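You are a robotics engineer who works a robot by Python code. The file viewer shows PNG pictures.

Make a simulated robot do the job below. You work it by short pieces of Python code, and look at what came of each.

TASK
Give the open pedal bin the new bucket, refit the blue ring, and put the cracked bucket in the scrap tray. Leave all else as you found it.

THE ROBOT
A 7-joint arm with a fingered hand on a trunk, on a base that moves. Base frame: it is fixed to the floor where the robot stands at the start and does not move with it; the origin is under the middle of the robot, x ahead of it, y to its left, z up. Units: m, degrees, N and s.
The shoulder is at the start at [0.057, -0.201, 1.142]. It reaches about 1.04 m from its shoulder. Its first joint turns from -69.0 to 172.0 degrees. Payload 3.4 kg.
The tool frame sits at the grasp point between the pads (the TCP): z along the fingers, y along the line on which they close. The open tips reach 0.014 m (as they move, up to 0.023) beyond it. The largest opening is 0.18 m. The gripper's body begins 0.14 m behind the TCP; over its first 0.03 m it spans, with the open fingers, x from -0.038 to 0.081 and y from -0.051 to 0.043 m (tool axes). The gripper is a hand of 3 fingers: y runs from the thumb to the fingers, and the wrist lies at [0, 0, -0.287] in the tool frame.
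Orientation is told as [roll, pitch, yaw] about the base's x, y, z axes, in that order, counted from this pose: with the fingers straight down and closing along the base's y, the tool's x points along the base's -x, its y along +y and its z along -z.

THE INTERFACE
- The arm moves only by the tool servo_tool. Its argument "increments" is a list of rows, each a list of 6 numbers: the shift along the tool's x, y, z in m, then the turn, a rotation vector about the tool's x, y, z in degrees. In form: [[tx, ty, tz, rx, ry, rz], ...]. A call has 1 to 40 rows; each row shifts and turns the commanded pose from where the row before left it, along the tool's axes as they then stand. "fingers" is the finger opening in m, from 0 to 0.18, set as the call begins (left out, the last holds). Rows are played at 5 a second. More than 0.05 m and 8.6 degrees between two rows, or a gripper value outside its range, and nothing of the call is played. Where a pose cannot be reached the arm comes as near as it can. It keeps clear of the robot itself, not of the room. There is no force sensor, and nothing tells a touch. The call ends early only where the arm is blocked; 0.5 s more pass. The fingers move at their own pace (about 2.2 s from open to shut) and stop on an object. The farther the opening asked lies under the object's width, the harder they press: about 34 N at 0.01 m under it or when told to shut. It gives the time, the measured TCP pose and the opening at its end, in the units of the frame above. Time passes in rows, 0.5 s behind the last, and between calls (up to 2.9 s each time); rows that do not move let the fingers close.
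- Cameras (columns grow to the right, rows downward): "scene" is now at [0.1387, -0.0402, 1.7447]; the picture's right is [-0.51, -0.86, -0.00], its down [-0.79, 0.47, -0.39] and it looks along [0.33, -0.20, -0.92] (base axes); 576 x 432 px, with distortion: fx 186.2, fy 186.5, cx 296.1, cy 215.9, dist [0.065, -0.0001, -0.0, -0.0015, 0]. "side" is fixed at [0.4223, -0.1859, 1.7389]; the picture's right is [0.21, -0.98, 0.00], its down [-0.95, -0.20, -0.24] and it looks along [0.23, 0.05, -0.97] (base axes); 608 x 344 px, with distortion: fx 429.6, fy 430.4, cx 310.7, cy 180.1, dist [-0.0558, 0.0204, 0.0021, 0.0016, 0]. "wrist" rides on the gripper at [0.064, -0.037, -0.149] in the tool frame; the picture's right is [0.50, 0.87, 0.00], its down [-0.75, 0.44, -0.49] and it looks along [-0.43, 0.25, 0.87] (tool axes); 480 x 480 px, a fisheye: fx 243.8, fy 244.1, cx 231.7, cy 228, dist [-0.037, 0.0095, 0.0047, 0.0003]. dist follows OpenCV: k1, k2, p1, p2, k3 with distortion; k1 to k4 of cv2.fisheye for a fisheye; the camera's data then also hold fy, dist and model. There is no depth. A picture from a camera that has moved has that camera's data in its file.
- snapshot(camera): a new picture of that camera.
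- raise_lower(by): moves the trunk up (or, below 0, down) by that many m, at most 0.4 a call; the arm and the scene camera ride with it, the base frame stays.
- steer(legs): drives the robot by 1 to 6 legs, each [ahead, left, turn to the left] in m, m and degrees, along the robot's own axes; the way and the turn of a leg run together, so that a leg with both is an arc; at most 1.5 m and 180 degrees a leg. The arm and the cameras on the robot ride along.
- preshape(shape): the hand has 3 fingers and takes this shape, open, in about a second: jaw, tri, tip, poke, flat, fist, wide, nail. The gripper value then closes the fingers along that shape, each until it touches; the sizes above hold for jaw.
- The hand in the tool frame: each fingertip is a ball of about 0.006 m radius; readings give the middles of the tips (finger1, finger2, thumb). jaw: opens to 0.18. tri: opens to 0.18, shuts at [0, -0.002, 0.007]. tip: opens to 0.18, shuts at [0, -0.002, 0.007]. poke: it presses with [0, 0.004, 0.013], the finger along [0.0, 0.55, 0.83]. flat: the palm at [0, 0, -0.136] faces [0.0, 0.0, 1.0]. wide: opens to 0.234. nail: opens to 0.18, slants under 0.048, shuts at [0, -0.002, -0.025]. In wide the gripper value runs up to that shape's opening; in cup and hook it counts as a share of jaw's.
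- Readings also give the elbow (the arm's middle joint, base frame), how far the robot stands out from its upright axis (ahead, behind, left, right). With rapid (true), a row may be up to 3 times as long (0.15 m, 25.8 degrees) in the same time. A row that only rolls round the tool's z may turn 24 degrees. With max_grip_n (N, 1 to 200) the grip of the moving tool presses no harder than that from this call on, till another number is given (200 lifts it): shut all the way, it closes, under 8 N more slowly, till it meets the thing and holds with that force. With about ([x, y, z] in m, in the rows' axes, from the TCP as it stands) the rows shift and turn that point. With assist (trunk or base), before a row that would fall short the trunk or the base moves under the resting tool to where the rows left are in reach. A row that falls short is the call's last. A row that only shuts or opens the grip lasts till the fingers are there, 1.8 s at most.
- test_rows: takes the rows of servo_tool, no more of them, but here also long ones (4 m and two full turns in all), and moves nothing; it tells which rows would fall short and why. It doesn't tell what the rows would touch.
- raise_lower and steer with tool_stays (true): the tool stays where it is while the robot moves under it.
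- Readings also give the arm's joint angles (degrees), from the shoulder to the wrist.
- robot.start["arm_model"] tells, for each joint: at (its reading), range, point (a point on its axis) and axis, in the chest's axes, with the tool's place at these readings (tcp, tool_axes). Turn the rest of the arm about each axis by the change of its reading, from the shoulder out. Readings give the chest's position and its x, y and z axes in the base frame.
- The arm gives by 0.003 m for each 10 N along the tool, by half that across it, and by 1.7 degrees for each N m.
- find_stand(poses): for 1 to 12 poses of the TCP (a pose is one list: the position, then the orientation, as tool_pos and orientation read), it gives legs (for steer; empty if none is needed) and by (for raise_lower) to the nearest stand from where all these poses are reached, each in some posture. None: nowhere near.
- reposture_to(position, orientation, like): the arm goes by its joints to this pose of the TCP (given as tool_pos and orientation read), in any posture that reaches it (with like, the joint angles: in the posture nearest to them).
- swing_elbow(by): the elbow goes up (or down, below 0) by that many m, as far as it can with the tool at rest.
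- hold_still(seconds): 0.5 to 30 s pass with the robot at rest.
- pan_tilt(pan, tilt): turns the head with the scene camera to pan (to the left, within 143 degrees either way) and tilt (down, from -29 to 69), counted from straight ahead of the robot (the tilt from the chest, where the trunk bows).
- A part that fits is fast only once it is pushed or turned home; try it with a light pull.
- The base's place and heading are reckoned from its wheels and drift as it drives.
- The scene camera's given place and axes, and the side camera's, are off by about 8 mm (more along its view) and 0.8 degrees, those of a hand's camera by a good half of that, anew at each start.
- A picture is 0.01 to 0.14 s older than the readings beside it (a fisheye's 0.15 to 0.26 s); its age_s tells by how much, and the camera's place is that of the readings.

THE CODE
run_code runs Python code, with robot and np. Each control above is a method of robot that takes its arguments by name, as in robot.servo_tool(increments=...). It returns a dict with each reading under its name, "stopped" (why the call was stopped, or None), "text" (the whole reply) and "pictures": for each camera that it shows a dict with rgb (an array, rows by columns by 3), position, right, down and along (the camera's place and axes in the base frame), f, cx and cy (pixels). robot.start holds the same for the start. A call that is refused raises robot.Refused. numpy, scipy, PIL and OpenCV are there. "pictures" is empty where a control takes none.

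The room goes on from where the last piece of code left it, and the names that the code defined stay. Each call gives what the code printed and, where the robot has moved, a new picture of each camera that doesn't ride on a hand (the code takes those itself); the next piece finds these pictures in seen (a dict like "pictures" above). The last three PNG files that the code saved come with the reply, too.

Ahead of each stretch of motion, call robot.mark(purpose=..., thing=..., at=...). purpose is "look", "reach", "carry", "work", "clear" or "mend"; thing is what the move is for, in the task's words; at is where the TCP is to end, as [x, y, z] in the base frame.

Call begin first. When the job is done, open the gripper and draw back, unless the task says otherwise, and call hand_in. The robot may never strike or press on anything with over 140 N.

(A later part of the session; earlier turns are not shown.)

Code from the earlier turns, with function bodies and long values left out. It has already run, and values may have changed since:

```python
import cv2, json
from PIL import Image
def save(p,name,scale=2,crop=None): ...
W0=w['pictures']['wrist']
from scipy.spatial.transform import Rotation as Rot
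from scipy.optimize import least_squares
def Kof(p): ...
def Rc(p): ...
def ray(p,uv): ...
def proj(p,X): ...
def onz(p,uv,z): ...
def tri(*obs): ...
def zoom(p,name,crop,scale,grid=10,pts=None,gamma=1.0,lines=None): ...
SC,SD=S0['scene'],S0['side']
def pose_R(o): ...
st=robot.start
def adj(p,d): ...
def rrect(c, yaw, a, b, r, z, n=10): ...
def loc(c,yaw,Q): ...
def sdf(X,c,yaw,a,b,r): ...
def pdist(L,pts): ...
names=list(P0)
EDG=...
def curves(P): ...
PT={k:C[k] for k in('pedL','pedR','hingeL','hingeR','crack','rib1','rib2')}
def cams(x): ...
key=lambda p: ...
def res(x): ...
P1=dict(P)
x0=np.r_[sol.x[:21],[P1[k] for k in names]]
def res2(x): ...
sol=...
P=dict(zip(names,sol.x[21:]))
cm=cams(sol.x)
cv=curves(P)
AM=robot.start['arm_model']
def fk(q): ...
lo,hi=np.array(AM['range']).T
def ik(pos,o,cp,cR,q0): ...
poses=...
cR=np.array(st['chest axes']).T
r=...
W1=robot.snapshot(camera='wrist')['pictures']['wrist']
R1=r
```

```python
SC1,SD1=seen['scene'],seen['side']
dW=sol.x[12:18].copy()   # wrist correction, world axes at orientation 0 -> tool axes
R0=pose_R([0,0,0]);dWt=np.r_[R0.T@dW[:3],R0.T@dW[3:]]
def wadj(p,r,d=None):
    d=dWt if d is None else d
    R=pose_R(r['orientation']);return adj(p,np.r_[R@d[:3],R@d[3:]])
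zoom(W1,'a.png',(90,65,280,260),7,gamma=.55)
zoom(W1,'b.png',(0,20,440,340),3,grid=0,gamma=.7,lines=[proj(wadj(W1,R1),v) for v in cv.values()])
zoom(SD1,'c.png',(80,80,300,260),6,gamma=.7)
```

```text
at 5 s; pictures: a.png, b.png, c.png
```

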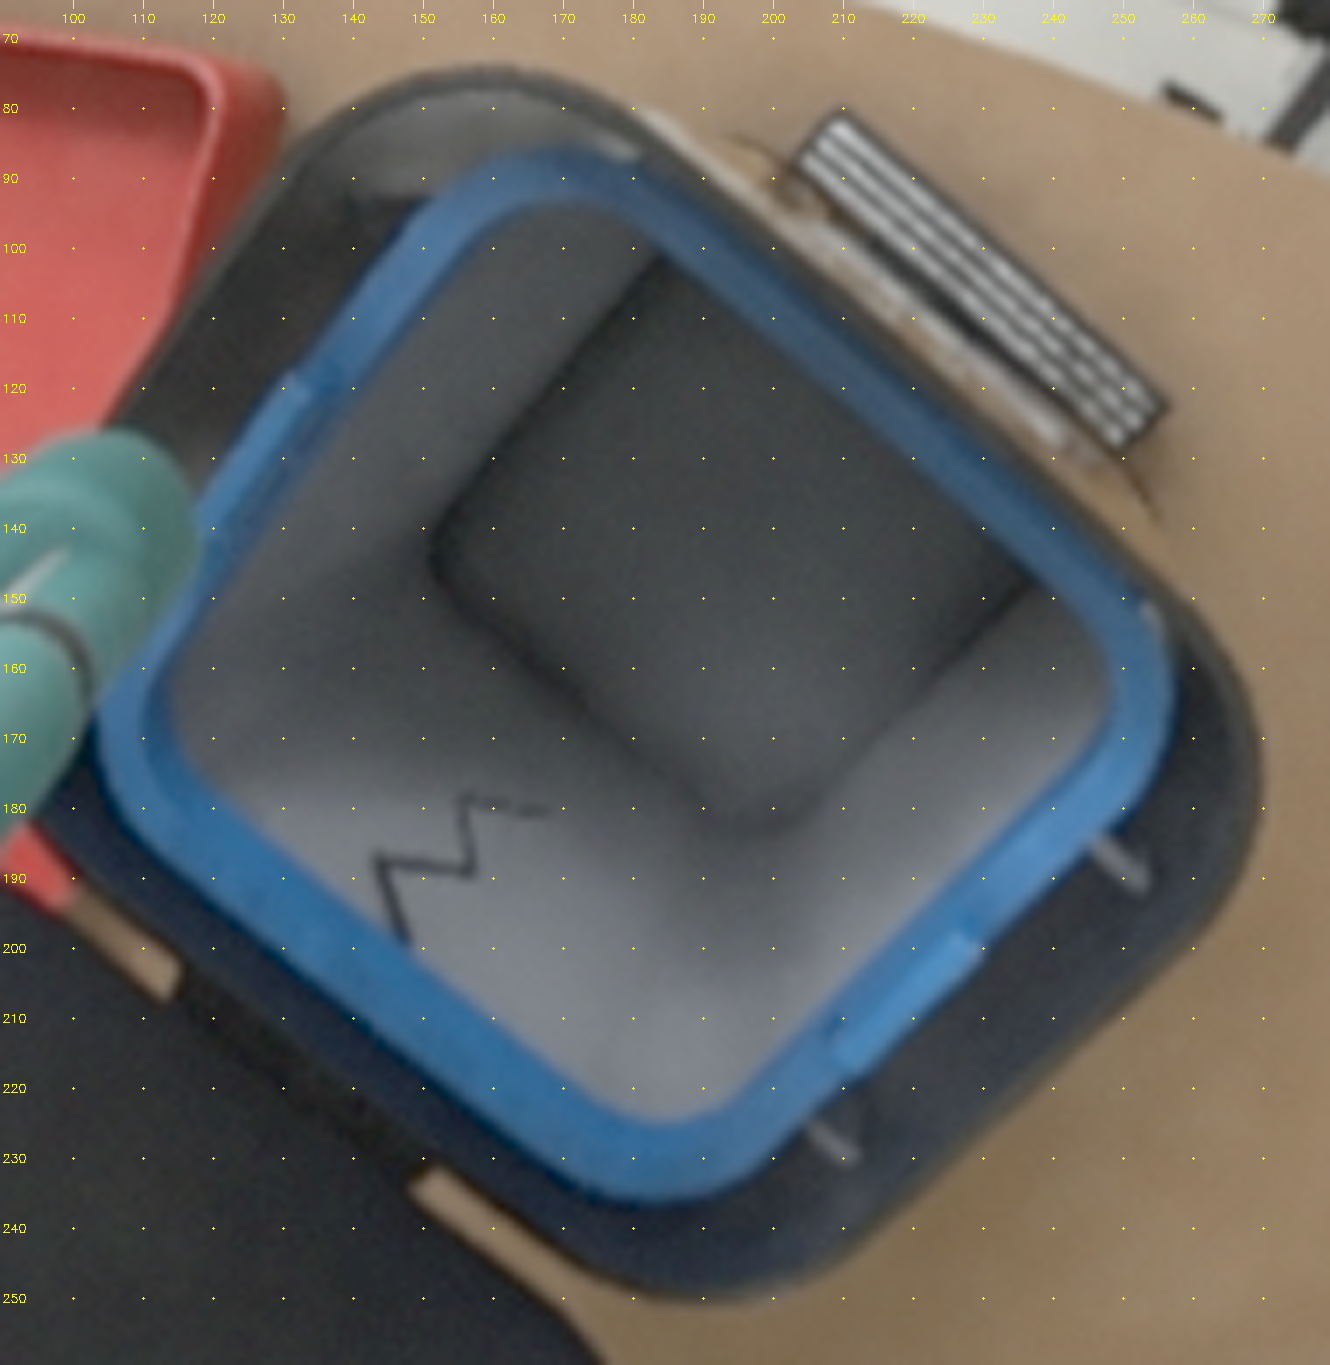

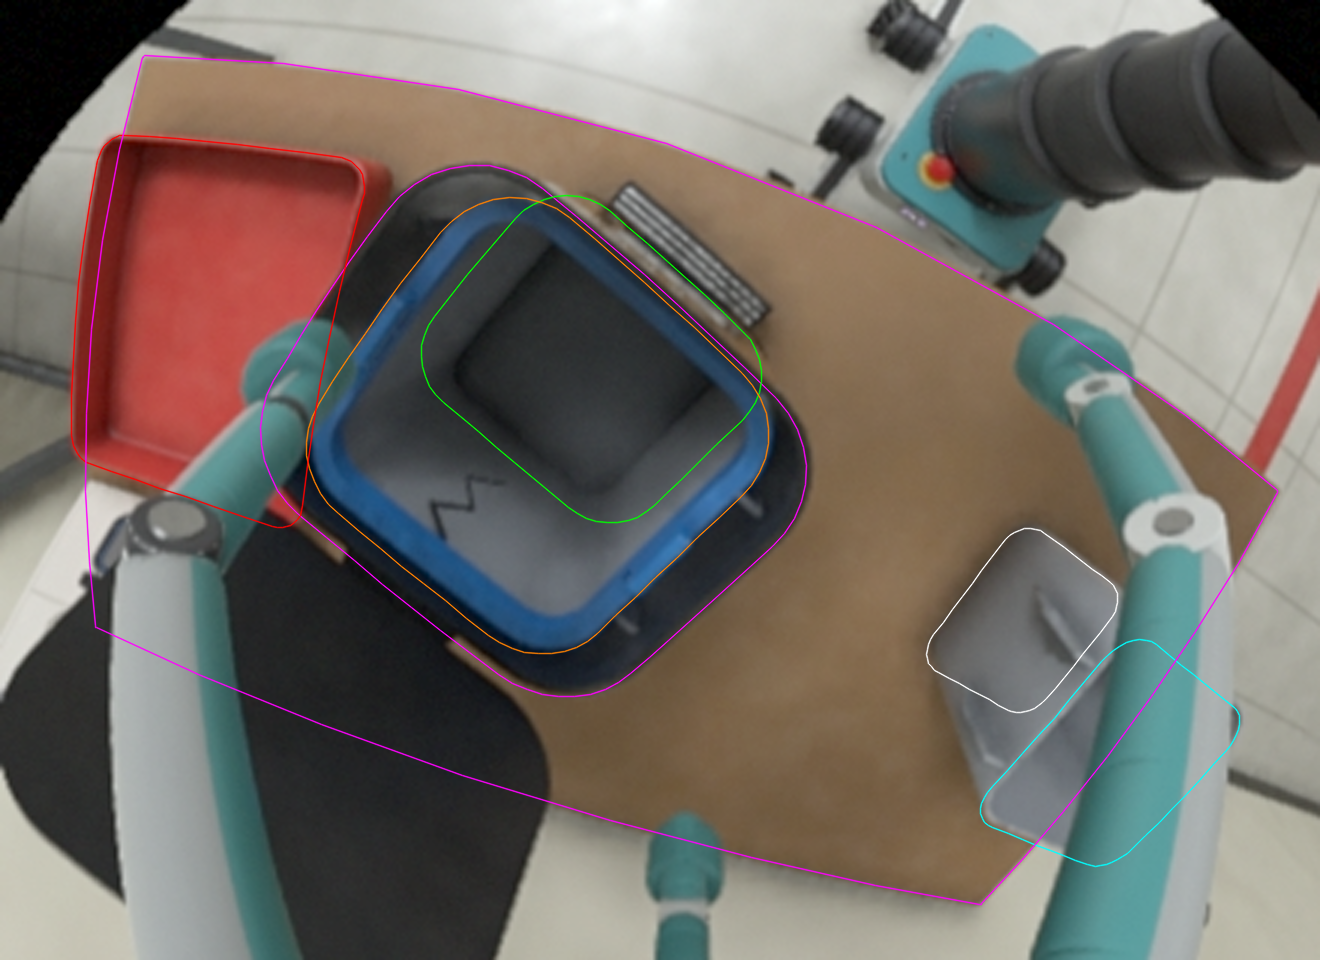

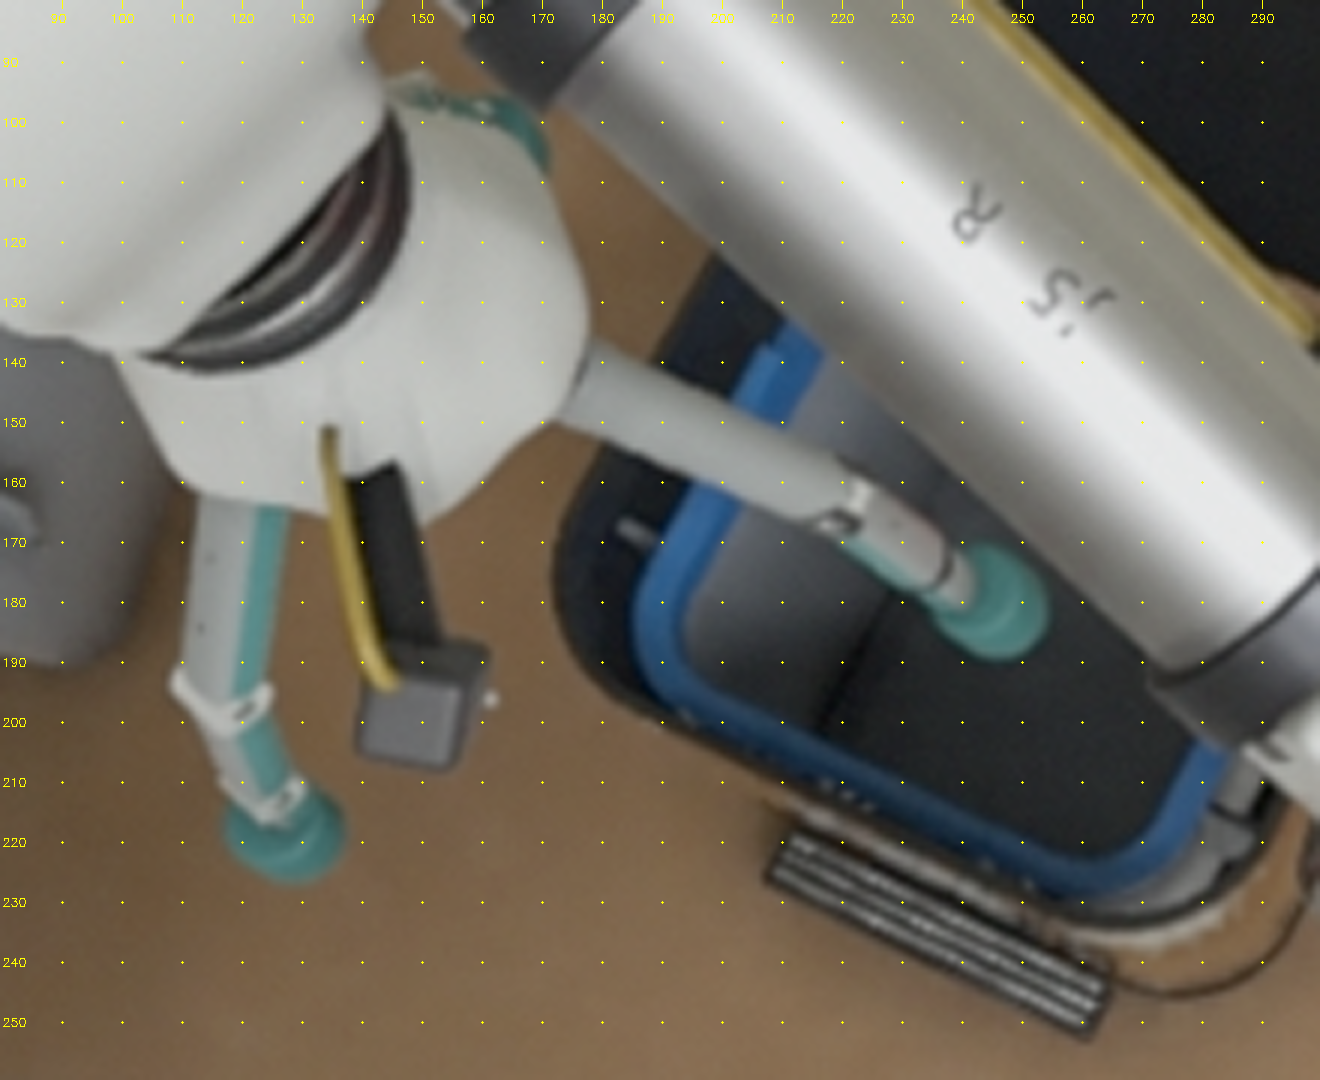

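```python
from scipy.spatial.transform import Slerp
from scipy.ndimage import gaussian_filter1d, map_coordinates
cur=R1
def plan(wps,v=.2,w=35,blend=.04,vend=None,start=None,acc=.35):
    """wps: list of [x,y,z,roll,pitch,yaw]; smooth path with rounded corners -> tool-frame rows"""
    s=start if start is not None else list(cur['tool_pos'])+list(cur['orientation'])
    W=np.array([s]+[list(p) for p in wps],float)
    sc=np.r_[1,1,1,[v/w]*3];Z=W*sc
    pts=[Z[0]]
    for i in range(1,len(Z)-1):
        a,b=Z[i-1]-Z[i],Z[i+1]-Z[i];la,lb=np.linalg.norm(a),np.linalg.norm(b)
        bl=blend[i-1] if np.ndim(blend) else blend
        d=min(bl,la*.5,lb*.5);A,B=Z[i]+a/la*d,Z[i]+b/lb*d
        for t in np.linspace(0,1,12): pts.append((1-t)**2*A+2*t*(1-t)*Z[i]+t*t*B)
    pts.append(Z[-1]);pts=np.array(pts)
    L=np.r_[0,np.cumsum(np.linalg.norm(np.diff(pts,axis=0),axis=1)+1e-12)]
    ss=np.linspace(0,L[-1],600);ve=0.01 if vend is None else vend
    vel=np.minimum(v,np.minimum(np.sqrt(.02**2+2*acc*ss),np.sqrt(ve**2+2*acc*.6*(L[-1]-ss))))
    T=np.r_[0,np.cumsum(np.diff(ss)/((vel[1:]+vel[:-1])/2))]
    n=max(1,int(np.ceil(T[-1]/.2)));sk=np.interp(np.linspace(0,T[-1],n+1),T,ss)
    Q=np.array([np.interp(sk,L,pts[:,j]) for j in range(6)]).T/sc
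    rows=[]
    for a,b in zip(Q[:-1],Q[1:]):
        Ra,Rb=pose_R(a[3:]),pose_R(b[3:])
        rows.append([float(x) for x in np.r_[Ra.T@(b[:3]-a[:3]),np.degrees(Rot.from_matrix(Ra.T@Rb).as_rotvec())]])
    return rows,Q
def show(r):
    print({k:(np.round(r[k],4).tolist() if k!='stopped' else r[k]) for k in('stopped','t','tool_pos','orientation','width','fingertips','joint angles','elbow')})
def run(rows,**kw):
    global cur
    for i in range(0,len(rows),40):
        r=robot.servo_tool(increments=rows[i:i+40],**kw);cur=r
        if r['stopped']: print(r['text']);break
    show(r);return r
def go(wps,fingers=None,max_grip_n=None,**k):
    rows,Q=plan(wps,**k);kw={}
    if fingers is not None: kw['fingers']=fingers
    if max_grip_n is not None: kw['max_grip_n']=max_grip_n
    return run(rows,**kw)
def snap(): return robot.snapshot(camera='wrist')['pictures']['wrist']
tabL=loc((P['bx'],P['by']),P['byaw'],[0,.092,.96]);print(tabL)
tgt=[tabL[0],tabL[1],1.02,0,0,-13.9]
rows,Q=plan([[tabL[0]-.005,tabL[1],1.07,0,0,-13.9],tgt],v=.12)
print(len(rows),robot.test_rows(increments=rows)['text'])
robot.mark(purpose='reach',thing='blue ring',at=[float(x) for x in tgt[:3]])
R2=run(rows,fingers=0.04);print(R2['text'])
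W2=snap()
zoom(W2,'a.png',(0,0,480,480),3,grid=20,gamma=.6)
```

```text
[0.6175 0.0548 0.96  ]
9 every row is in reach
fingertips at the last pose, as now bent (base frame): [[0.547, 0.123, 1.014], [0.708, 0.083, 1.015], [0.593, -0.037, 1.015]]
{'stopped': None, 't': 8.1, 'tool_pos': [0.6146, 0.0569, 1.0205], 'orientation': [-0.2, -0.2, -14.0], 'width': 0.0391, 'fingertips': [[0.023, 0.0125, 0.0076], [-0.0231, 0.013, 0.0078], [-0.001, -0.0256, 0.007]], 'joint angles': [83.7, 50.4, -78.3, 105.7, -93.3, 97.5, 158.5], 'elbow': [0.4338, -0.2415, 1.2698]}
t: 8.1
tool_pos: [0.6146, 0.0569, 1.0205]
orientation: [-0.2, -0.2, -14.0]
width: 0.0391
shape: jaw
fingertips: [[0.023, 0.0125, 0.0076], [-0.0231, 0.013, 0.0078], [-0.001, -0.0256, 0.007]]
joint angles: [83.7, 50.4, -78.3, 105.7, -93.3, 97.5, 158.5]
elbow: [0.4338, -0.2415, 1.2698]
joints allow a turn about the tool's z of: [10.0, -330.0]
trunk travel left (down, up): [-0.397, 0.145]
robot x, y, heading: [0.1429, 0.2337, 0.0]
stands out: [0.577, 0.275, 0.261, 0.561]
chest position: [0.1485, 0.2274, 1.2953]
chest axes: [[0.9998, 0.0016, -0.0174], [-0.0015, 1.0, 0.0045], [0.0174, -0.0045, 0.9998]]
head pan, tilt: [-30.8, 66.9]
at 8 s; pictures: scene, side, a.png
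```

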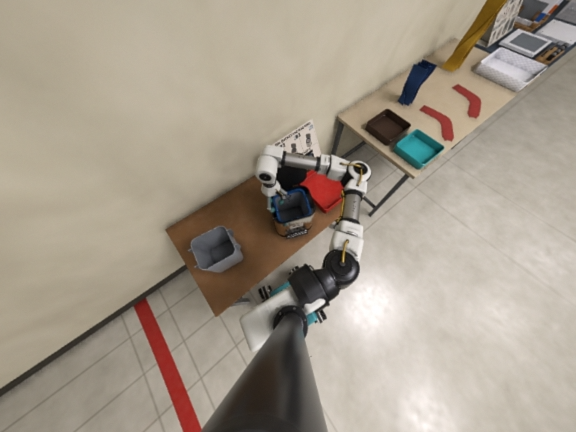

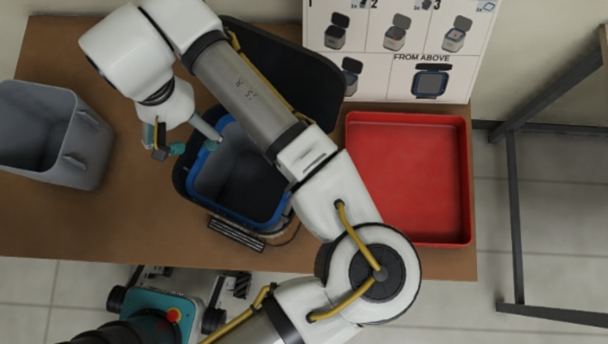

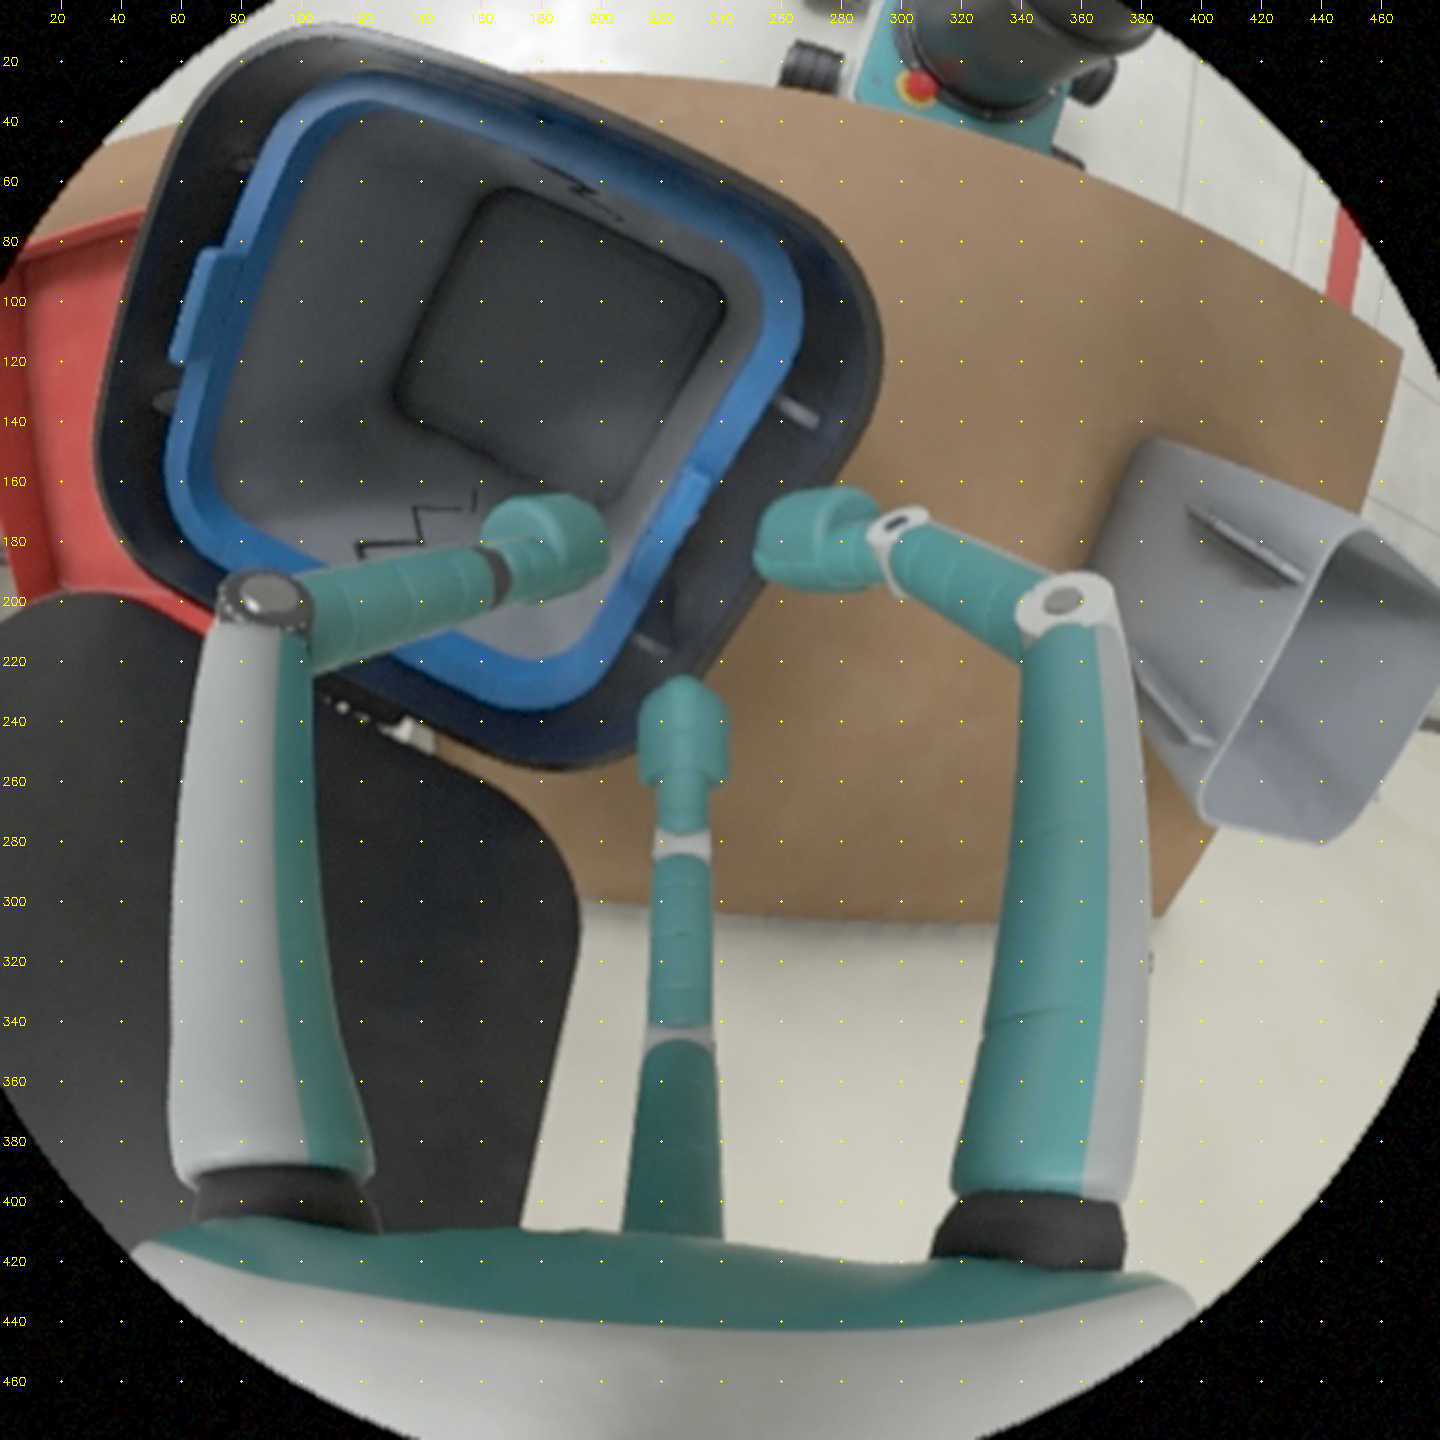

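```python
SC2,SD2=seen['scene'],seen['side']
def totool(r,X): return (np.array(X)-r['tool_pos'])@pose_R(r['orientation'])
def toworld(r,X): return np.array(X)@pose_R(r['orientation']).T+r['tool_pos']
def fingerpts(W,r,uvs,ang):
    w=wadj(W,r);o=totool(r,w['position']);u=np.array([np.cos(np.radians(ang)),np.sin(np.radians(ang)),0]);n=np.cross(u,[0,0,1])
    out=[]
    for uv in uvs:
        d=ray(w,uv)@pose_R(r['orientation']);X=o-d*(o@n)/(d@n);out.append([X@u,X[2],np.linalg.norm(X-o)])
    return np.array(out)
print([proj(wadj(W2,R2),toworld(R2,t)) for t in R2['fingertips']])
print(fingerpts(W2,R2,[(251,183),(262,181),(275,179),(288,178),(298,184),(355,208)],30))
print(fingerpts(W2,R2,[(203,181),(193,181),(180,182),(165,192),(88,207)],-90))
zoom(W2,'a.png',(150,110,320,280),8,gamma=.6,pts=[proj(wadj(W2,R2),toworld(R2,t)) for t in R2['fingertips']])
zoom(W2,'b.png',(20,0,300,270),5,gamma=.6)
zoom(SD2,'c.png',(130,90,250,190),10,gamma=.7,pts=[proj(cm['SD'],toworld(R2,t)) for t in R2['fingertips']])
```

```text
[array([261.2349, 185.7962]), array([228.3229, 235.693 ]), array([195.5497, 188.4266])]
[[ 0.0193  0.0245  0.1844]
 [ 0.0277  0.0173  0.177 ]
 [ 0.0368  0.009   0.169 ]
 [ 0.0447 -0.      0.1608]
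 [ 0.0478 -0.0155  0.1468]
 [ 0.0628 -0.0636  0.1078]]
[[ 0.0224  0.0247  0.1846]
 [ 0.0294  0.0149  0.1751]
 [ 0.0371  0.0021  0.1632]
 [ 0.0419 -0.0216  0.1417]
 [ 0.0676 -0.0675  0.1075]]
at 8 s; pictures: a.png, b.png, c.png
```

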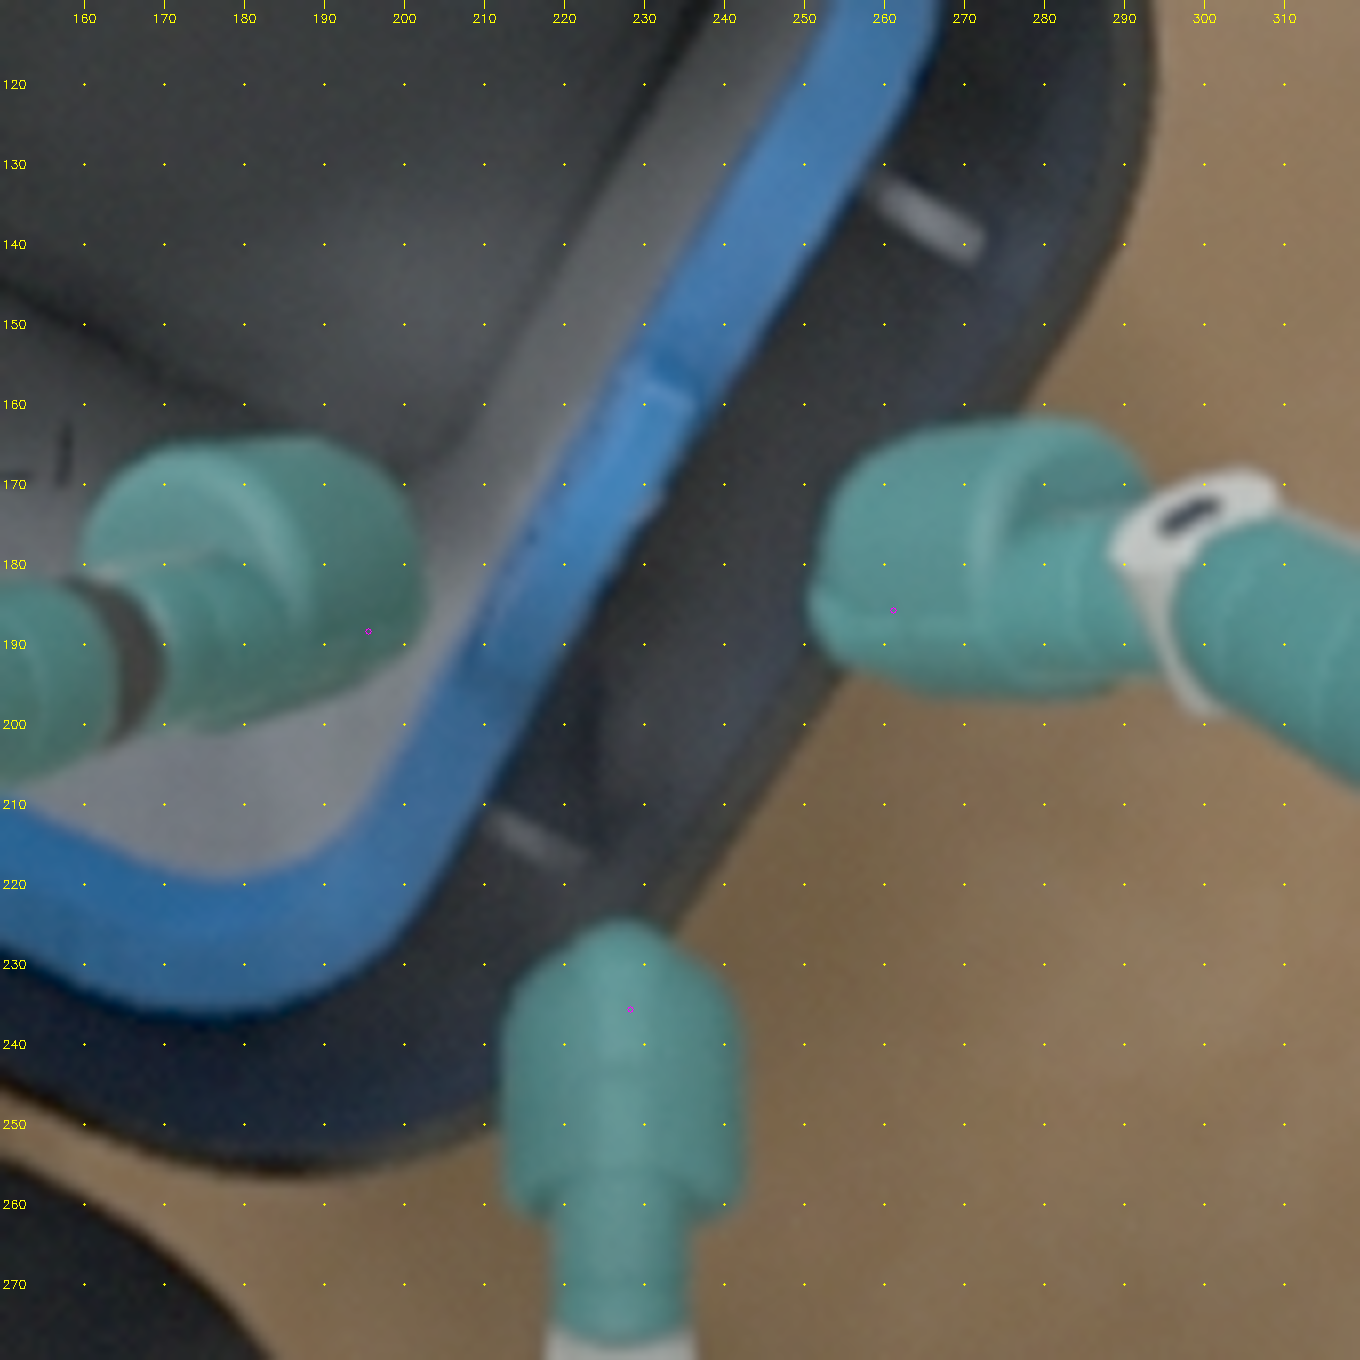

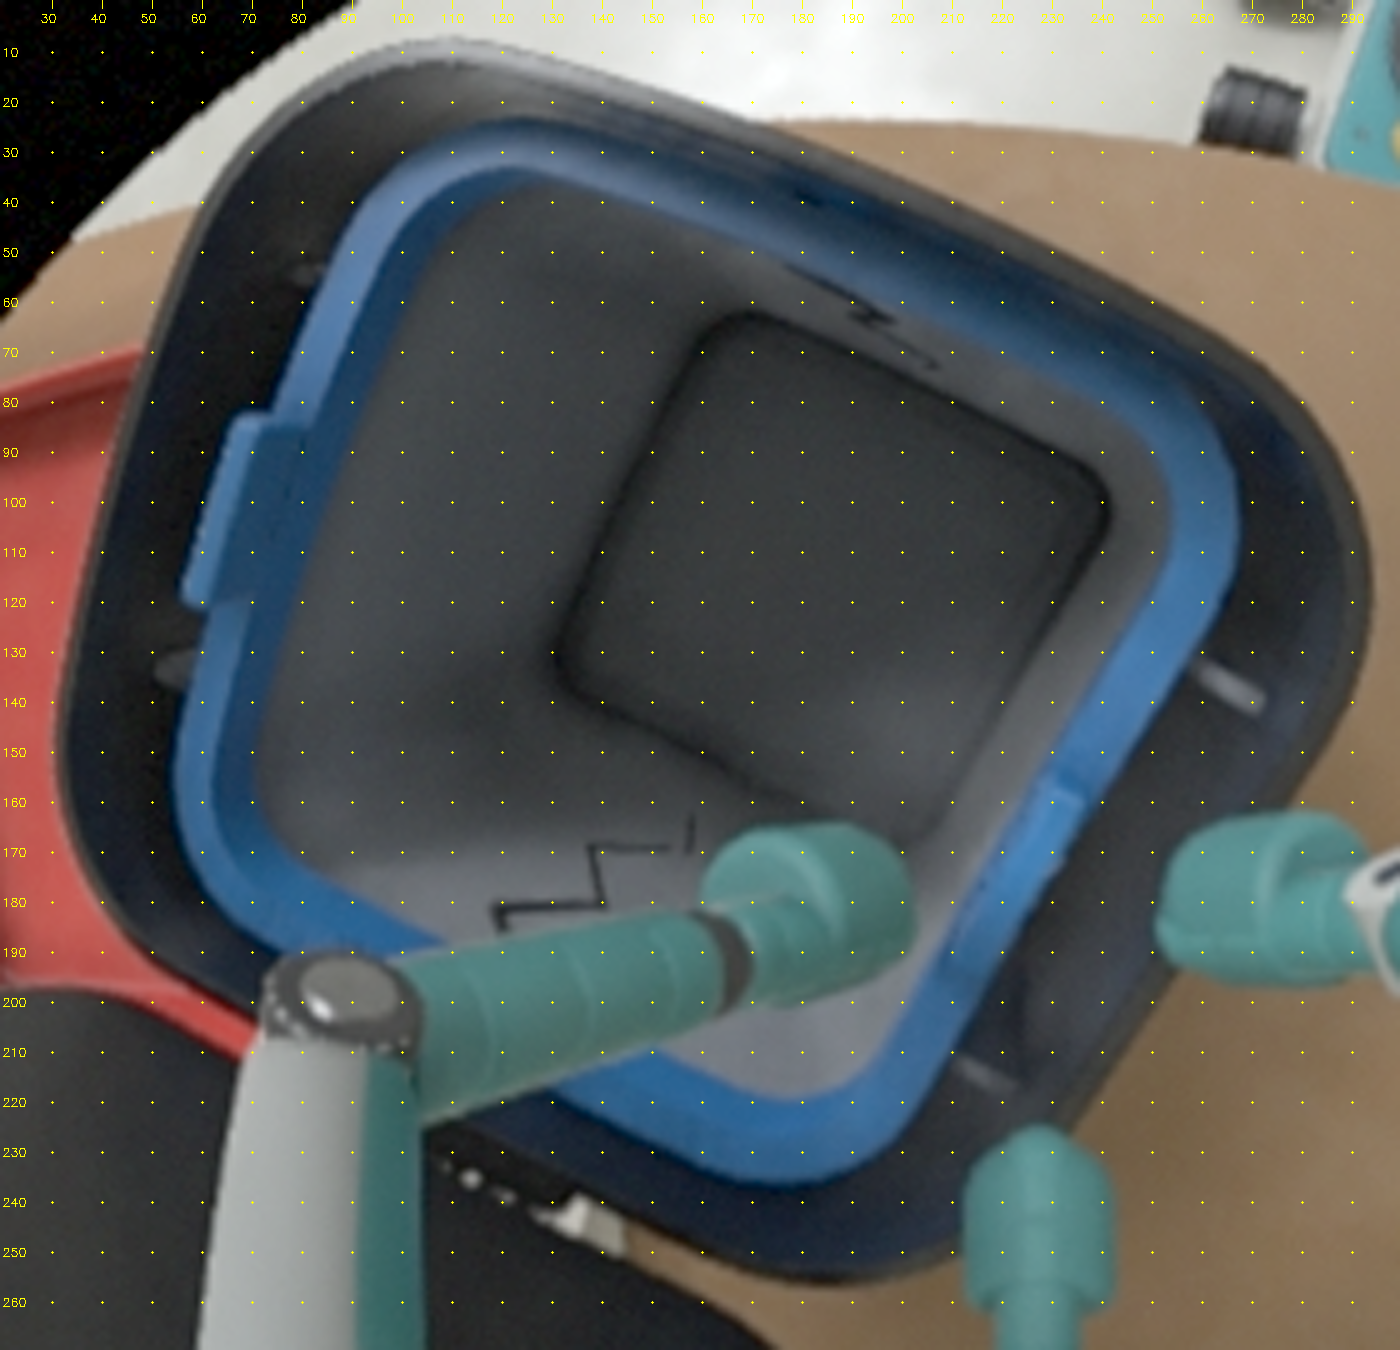

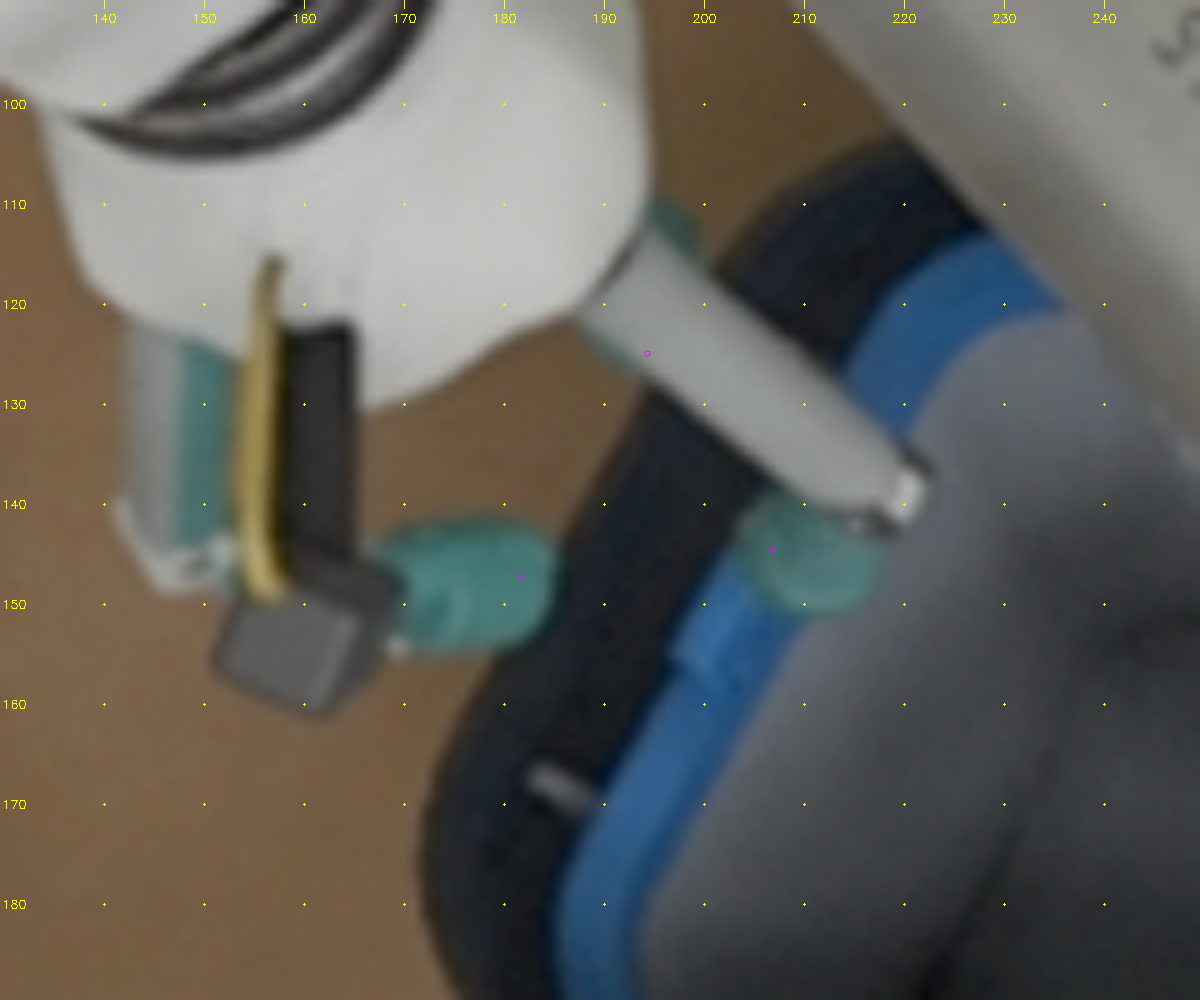

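```python
def chan(p,kind):
    im=p['rgb'].astype(float)
    if kind=='blue': g=im[...,2]-im[...,0]
    elif kind=='gray': g=im.mean(2)
    return cv2.GaussianBlur(g,(0,0),.6)
def snapedges(p,pts,L,kind,sign,rng=2.5):
    """move points along the normal of curve L to the steepest change; sign=+1: brighter outside"""
    g=chan(p,kind);out=[];cen=L.mean(0)
    for q in np.array(pts,float):
        A=L[:-1];D=L[1:]-A;t=np.clip(((q-A)*D).sum(1)/((D*D).sum(1)+1e-12),0,1)
        i=np.linalg.norm(q-(A+t[:,None]*D),axis=1).argmin();tt=D[i]/np.linalg.norm(D[i]);n=np.array([tt[1],-tt[0]])
        if n@(q-cen)<0:n=-n
        s=np.arange(-rng-1,rng+1.01,.1)
        pr=np.mean([map_coordinates(g,[q[1]+n[1]*s+k*tt[1],q[0]+n[0]*s+k*tt[0]],order=3,prefilter=False) for k in(-1,0,1)],0)
        d=np.gradient(pr)*sign if sign else np.abs(np.gradient(pr))
        j=10+d[10:-10].argmax();out.append(q+n*s[j])
    return np.array(out)
E=[('ring','W1',[(145,99),(138,109),(152,91.5),(160,87),(170,85.7),(257,163),(255,174),(250,181),(238,192),(201,228),(193,234),(183,236),(172,233),(155,221.5),(135,207),(115,192),(106,182),(103.5,172)],'blue',-1),
('ring','W2',[(80,72),(86,56),(93,42),(103,31),(113,25.5),(264,90),(267,103),(265,116),(257,131),(248,145),(240,157),(212,206),(203,220),(194,231),(180,236),(165,234),(150,228),(135,221),(72,187),(61,178),(55,163),(55.5,148),(58.5,130)],'blue',-1),
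('ring','SD',EDG[6][2][:15],'blue',-1),('ring','W',EDG[7][2],'blue',-1),
('rin','W1',[(150,109),(158,99),(168,93.5),(113.5,165),(118,175),(130,185.5),(158,208),(173,221),(184,225),(195,221),(210,206),(230,186),(244,173),(248,163)],'blue',1),
('rin','W2',[(105,50),(95,70),(86,95),(77,125),(71,150),(73,167),(85,177),(100,185),(160,214),(175,219),(190,216),(200,201),(238,143),(248,124),(253.5,105),(250,88),(235,78),(200,61),(165,47),(135,37),(118,38)],'blue',1),
('rin','SD',[(235,121),(226,124),(220,133),(210,150),(200,168),(193.3,183),(250,125.7),(260,130.5),(290,144.3),(298,149)],'blue',1),
('rin','W',[(245,371),(258,374),(275,369.5),(300,356),(205,356.5)],'blue',1),
('rtop','W2',[(98,45),(88,67),(83,80),(68,125),(63,145),(62,160),(66,174)],'gray',1),
('rtop','W1',[(192,107),(210,122),(228,139),(243,153)],'blue',1),
('rtop','SD',[(298,165),(277,208),(270,220),(261,223),(250,219.5),(230,209.5),(210,199.5)],'blue',1),
('bin','W1',[(108,120),(120,99),(135,82),(155,74),(175,77),(262,156),(269.5,172),(267,190),(255,206),(235,224),(215,242),(200,249.5),(185,250),(170,246)],'gray',1),
('bin','W2',[(52,60),(62,35),(80,16),(110,7),(140,13),(180,27),(220,45),(260,66),(282,84),(293,110),(290,140),(280,157),(245,207),(236,221),(200,254),(185,256),(165,252),(32,140),(35,170),(40,105)],'gray',0),
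('bin','SD',EDG[0][2],'gray',1),('bin','W',EDG[2][2],'gray',1),
]
IM=dict(W1=W1,W2=W2,SD=SD,W=W0)
G0=dict(bx=P['bx'],by=P['by'],byaw=P['byaw'],A=.1017,B=.1206,R=.051,Zb=.9667,cx=P['bx'],cy=P['by'],ra=.096,rb=.096,rr=.04,Zr=.948,ia=.085,ib=.085,ir=.028,Zi=.932,Ztab=.965,tl=.02,ty0=.088,ty1=.095)
gn=list(G0)
def gcurves(g):
    c=(g['cx'],g['cy']);y=g['byaw']
    return dict(bin=rrect((g['bx'],g['by']),y,g['A'],g['B'],g['R'],g['Zb']),ring=rrect(c,y,g['ra'],g['rb'],g['rr'],g['Zr']),
      rin=rrect(c,y,g['ia'],g['ib'],g['ir'],g['Zi']),rtop=rrect(c,y,g['ia'],g['ib'],g['ir'],g['Zr']))
def gcams(x):
    # x[0:6] side, x[6:12] wrist (tool axes), x[12:15] shift and turn of the old frame (odometry drift)
    w=wadj(W0,st,x[6:12]);Rz=Rot.from_euler('z',x[14],degrees=True).as_matrix()
    w=adj(w,np.r_[x[12],x[13],0,0,0,x[14]]);w['position']=Rz@w['position']
    return dict(SD=adj(SD,x[:6]),W=w,W1=wadj(W1,R1,x[6:12]),W2=wadj(W2,R2,x[6:12]))
xg=np.r_[sol.x[:6],dWt,0,0,0,[G0[k] for k in gn]]
gc=gcams(xg);gv=gcurves(G0)
E2=[(n,c,snapedges(IM[c],pts,proj(gc[c],gv[n]),k,s,1.5)) for n,c,pts,k,s in E]
TABS=[('W2',(-1,-1,'ty1'),(66.5,82)),('W2',(1,-1,'ty1'),(55.5,119.5)),('W2',(-1,-1,'ty0'),(71,84)),('W2',(1,-1,'ty0'),(60.5,121)),
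('W2',(-1,1,'ty1'),(236.5,160)),('W2',(-1,1,'ty0'),(229,155.5)),('W1',(-1,1,'ty1'),(230,201)),('W1',(1,1,'ty1'),(212,218.5)),('W1',(-1,1,'ty0'),(226.5,197.7)),('W1',(1,1,'ty0'),(208.3,214.7)),
('W1',(-1,-1,'ty1'),(130.5,117.5)),('SD',(1,1,'ty1'),(207,136.8)),('SD',(-1,1,'ty1'),(196.5,155)),('W',(1,1,'ty1'),(288,382.5)),('W',(-1,1,'ty1'),(307,374.5))]
GP={'pedL':[('SD',(207,225.5)),('W',(319.5,255)),('W1',(257,122.5))],'pedR':[('SD',(261.3,253)),('W',(276.3,212)),('W1',(209.5,79.7))],
'crack':[('SD',(278,141.5)),('W1',(143.3,187)),('W2',(118.7,181))],'crack2':[('SD',(268,141.5)),('W1',(157.3,189.7)),('W2',(140.5,181))],
'tNL':[('W',(450,269)),('W1',(426,182.5)),('W2',(467,116.5))],'tFL':[('SD',(29.3,15.5)),('W1',(326,321)),('W2',(386,305.5))],'tNR':[('SD',(477,281)),('W',(50.5,117.5)),('W1',(47,39))],
'rib1':[('SD',(85,112.5)),('W1',(329,274.5)),('W2',(398.5,248))],'rib2':[('SD',(70,157)),('W1',(359,241.5)),('W2',(429,195))],
'oribF':[('SD',(182.7,166.8)),('W1',(253,191)),('W2',(272,141))],'oribB':[('SD',(206.5,124.3)),('W1',(211.7,230)),('W2',(222,217.5))]}
def gres(x):
    c=gcams(x);g=dict(zip(gn,x[15:]));v=gcurves(g)
    r=list(x[:3]/.007)+list(x[3:6]/.55)+list(x[6:9]/.003)+list(x[9:12]/.3)+list(x[12:14]/.004)+[x[14]/.3]
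    for n,k,pts in E2: r+=list(pdist(proj(c[k],v[n]),pts)/.5)
    for k,(sx,sy,t),uv in TABS: r+=list((proj(c[k],loc((g['cx'],g['cy']),g['byaw'],[sx*g['tl'],sy*g[t],g['Ztab']]))-uv)/.8)
    for k,o in GP.items():
        X,_=tri(*[(c[a],uv) for a,uv in o])
        for a,uv in o: r+=list((proj(c[a],X)-uv)/.8)
    # tip ball of finger2 as seen in W2
    r+=list((proj(c['W2'],toworld(R2,R2['fingertips'][1]))-(228,232))/1.2)+list((proj(c['W2'],toworld(R2,R2['fingertips'][0]))-(259.5,184))/1.5)
    return np.array(r)
xs=np.r_[[.01]*3,[1]*3,[.01]*3,[1]*3,.01,.01,1,[1 if k=='byaw' else .01 for k in gn]]
sg=least_squares(gres,xg,loss='soft_l1',x_scale=xs,max_nfev=40)
G=dict(zip(gn,sg.x[15:]));print(sg.cost,len(sg.fun),sg.x[:15].reshape(-1,3));print({k:round(float(v),4) for k,v in G.items()})
gc=gcams(sg.x);gv=gcurves(G)
for n,k,pts in E2: print(n,k,np.round(pdist(proj(gc[k],gv[n]),pts),1))
for k,o in GP.items():
    X,rr=tri(*[(gc[a],uv) for a,uv in o]);print(k,X,np.abs(rr).max(),(X-[G['bx'],G['by'],0])@Rot.from_euler('z',G['byaw'],degrees=True).as_matrix())
zoom(W2,'b.png',(20,0,300,270),5,gamma=.6,grid=0,lines=[proj(gc['W2'],v) for v in gv.values()])
```

```text
66.74862825532207 305 [[-0.0131 -0.0067 -0.0033]
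 [-0.072   0.2858 -0.4064]
 [ 0.0018  0.0061 -0.0079]
 [-0.2083 -0.2532  0.4014]
 [-0.0022  0.0039  0.0561]]
{'bx': 0.5876, 'by': -0.0333, 'byaw': -13.9156, 'A': 0.1006, 'B': 0.1208, 'R': 0.0515, 'Zb': 0.9765, 'cx': 0.5875, 'cy': -0.0332, 'ra': 0.0938, 'rb': 0.0955, 'rr': 0.0377, 'Zr': 0.9565, 'ia': 0.0824, 'ib': 0.0848, 'ir': 0.0259, 'Zi': 0.9387, 'Ztab': 0.9743, 'tl': 0.0195, 'ty0': 0.0844, 'ty1': 0.0917}
ring W1 [ 0.2  0.1 -0.2 -0.1 -0.5  0.4  0.1  0.4  0.3  0.4  0.2  0.2  0.  -0.
  0.3  1.3  0.7  0.3]
ring W2 [-0.1  0.5  0.5 -0.1 -0.5 -0.4 -0.2 -0.2 -0.2 -0.1 -0.4 -0.4 -0.4 -0.1
  0.  -0.1 -0.2 -0.2 -0.2  0.2  0.1  0.2 -0. ]
ring SD [-0.1  0.1  0.   0.1  0.1 -0.   0.1  0.3  0.1  0.2  0.2 -0.3  0.1  0.2
  0.3]
ring W [ 0.1 -0.1 -0.1 -0.2 -0.1 -0.   0.4  0.2]
rin W1 [ 1.7  1.4 -0.  -0.  -0.   0.3  0.2  0.1  0.1 -0.1  0.   0.2  0.9  0.4]
rin W2 [ 0.1  0.1 -0.2 -0.3 -0.4 -0.3  0.  -0.  -0.1 -0.2 -0.6 -0.3  1.9  0.6
  0.4  0.6  0.9  0.2  0.3  0.1 -0. ]
rin SD [-0.1 -0.2 -0.2 -0.2  0.   0.3 -0.1 -0.1 -0.2  0.4]
rin W [-0.  -0.  -0.1  0.2  0. ]
rtop W2 [-0.3 -0.2 -0.2 -0.4 -0.5 -0.3 -0.1]
rtop W1 [-0.6 -0.3 -0.2 -0.4]
rtop SD [-0.2 -0.2 -0.2  0.1 -0.2 -0.4 -0.3]
bin W1 [-0.1  2.2 -0.1 -0.5 -0.6 -0.1  0.2  0.4  0.3  0.4  0.  -0.4  0.2  0.2]
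bin W2 [ 0.4  0.6  0.5  0.6  0.1  0.  -0.2 -0.1 -0.1 -0.1 -0.  -0.  -0.1 -0.1
 -0.   0.1  0.2 -0.2 -0.2 -0.4]
bin SD [ 0.3  0.1 -0.  -0.2 -0.   0.   0.  -0.1  0.1  0.   0.  -0.2 -0.2 -0.1
  0.1]
bin W [-0.5 -0.  -0.   1.5 -0.4 -0.7 -0.6 -0.5 -0.5]
pedL [0.4827 0.0644 0.7575] 0.6 [-0.1254  0.0695  0.7575]
pedR [ 0.4483 -0.0718  0.757 ] 0.6 [-0.1259 -0.0709  0.757 ]
crack [ 0.6671 -0.0723  0.9055] 0.1 [ 0.0865 -0.0188  0.9055]
crack2 [ 0.6696 -0.0488  0.8845] 0.2 [0.0833 0.0046 0.8845]
tNL [0.3048 0.6055 0.7278] 0.7 [-0.4281  0.552   0.7278]
tFL [0.9547 0.7222 0.707 ] 0.8 [0.1746 0.8215 0.707 ]
tNR [ 0.4864 -0.5644  0.7339] 1.2 [ 0.0295 -0.5398  0.7339]
rib1 [0.639  0.3167 0.9439] 0.5 [-0.0343  0.3521  0.9439]
rib2 [0.5475 0.3164 0.9456] 2.7 [-0.123   0.3298  0.9456]
oribF [0.5686 0.0889 0.9481] 0.3 [-0.0479  0.114   0.9481]
oribB [0.6588 0.0648 0.9519] 0.9 [0.0455 0.1124 0.9519]
at 8 s; pictures: b.png
```

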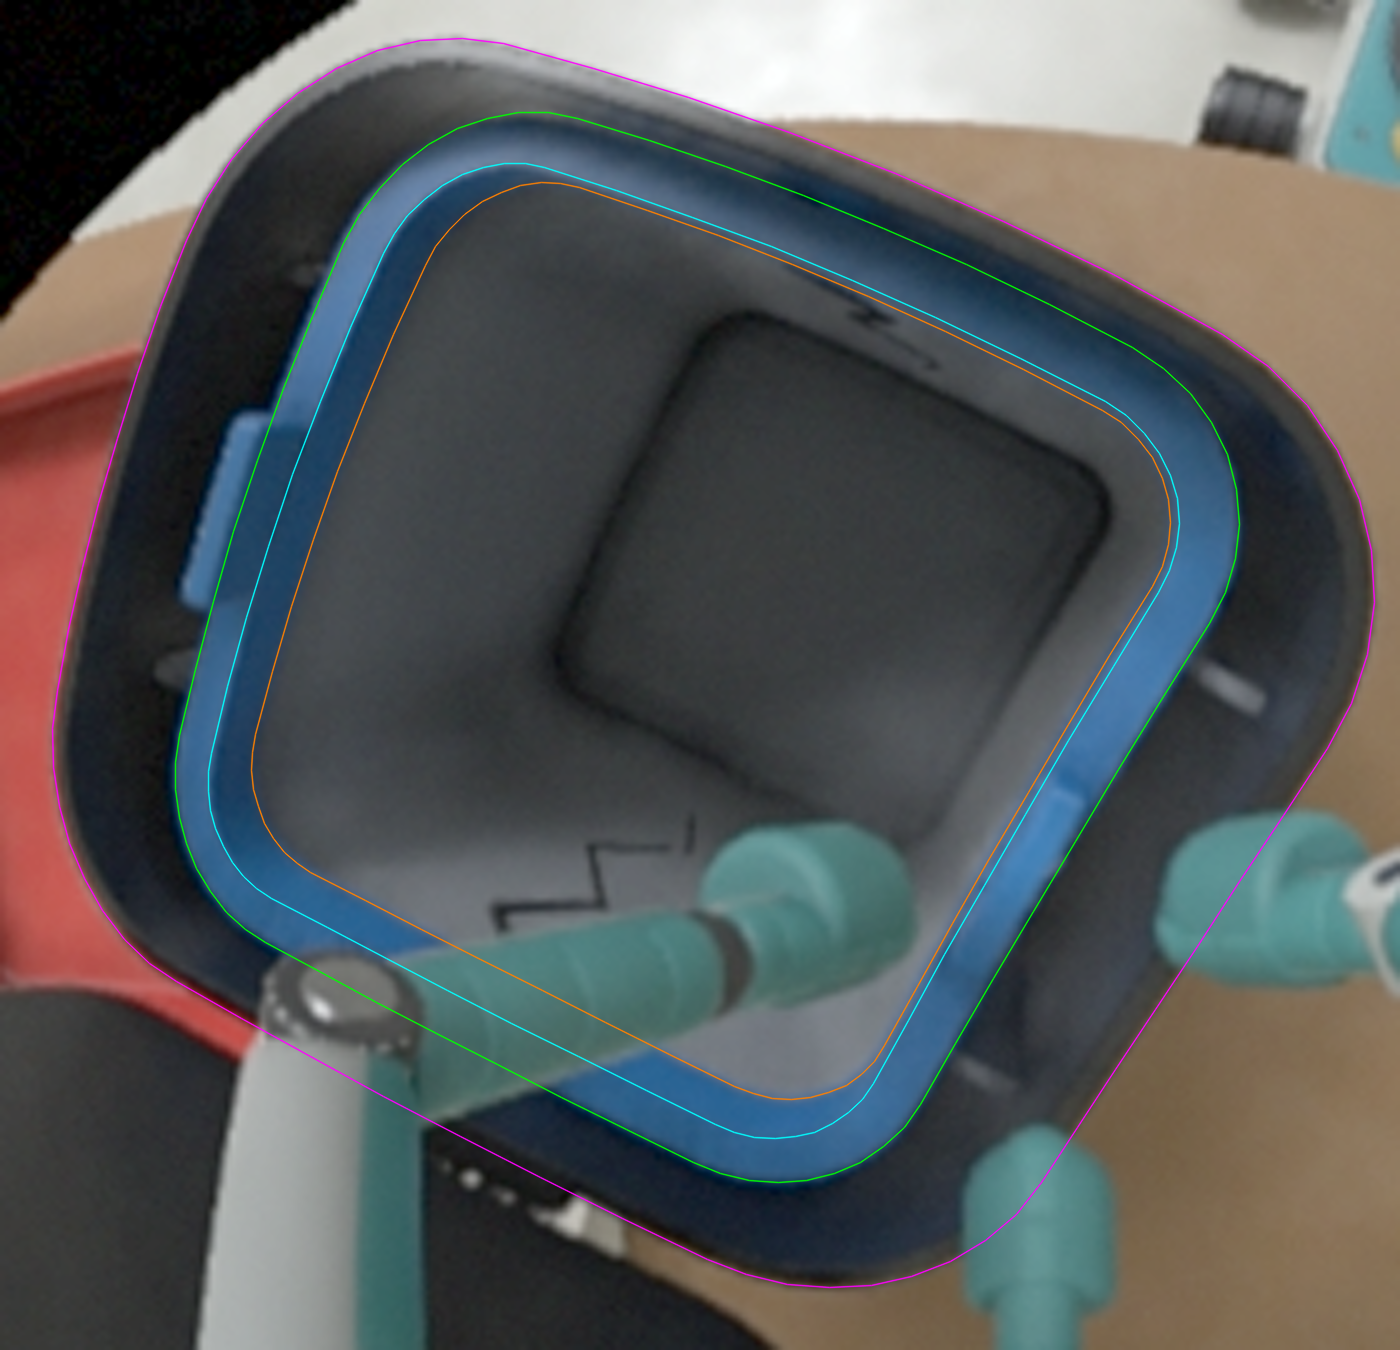

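```python
def tile(ps,name,scale=10,gamma=1,over=None):
    ims=[]
    for i,(p,(u,v)) in enumerate(ps):
        zoom(p,'/tmp/t.png',(u-25,v-25,u+25,v+25),scale,gamma=gamma,pts=None if over is None else over[i][0],lines=None if over is None else over[i][1]);ims.append(np.array(Image.open('/tmp/t.png')))
    Image.fromarray(np.vstack([np.hstack(ims[i:i+3]) for i in range(0,len(ims),3)])).save(name)
TL=[(W0,(358,144)),(W0,(228,308)),(W0,(99,144)),(W2,(272,180)),(W2,(228,245)),(W2,(183,182))]
tile(TL,'a.png',11)
print(st['fingertips'],R2['fingertips'])
```

```text
[[0.0832, 0.0481, 0.0064], [-0.083, 0.0477, 0.0072], [-0.0006, -0.0965, 0.0064]] [[0.023, 0.0125, 0.0076], [-0.0231, 0.013, 0.0078], [-0.001, -0.0256, 0.007]]
at 8 s; pictures: t.png, a.png
```

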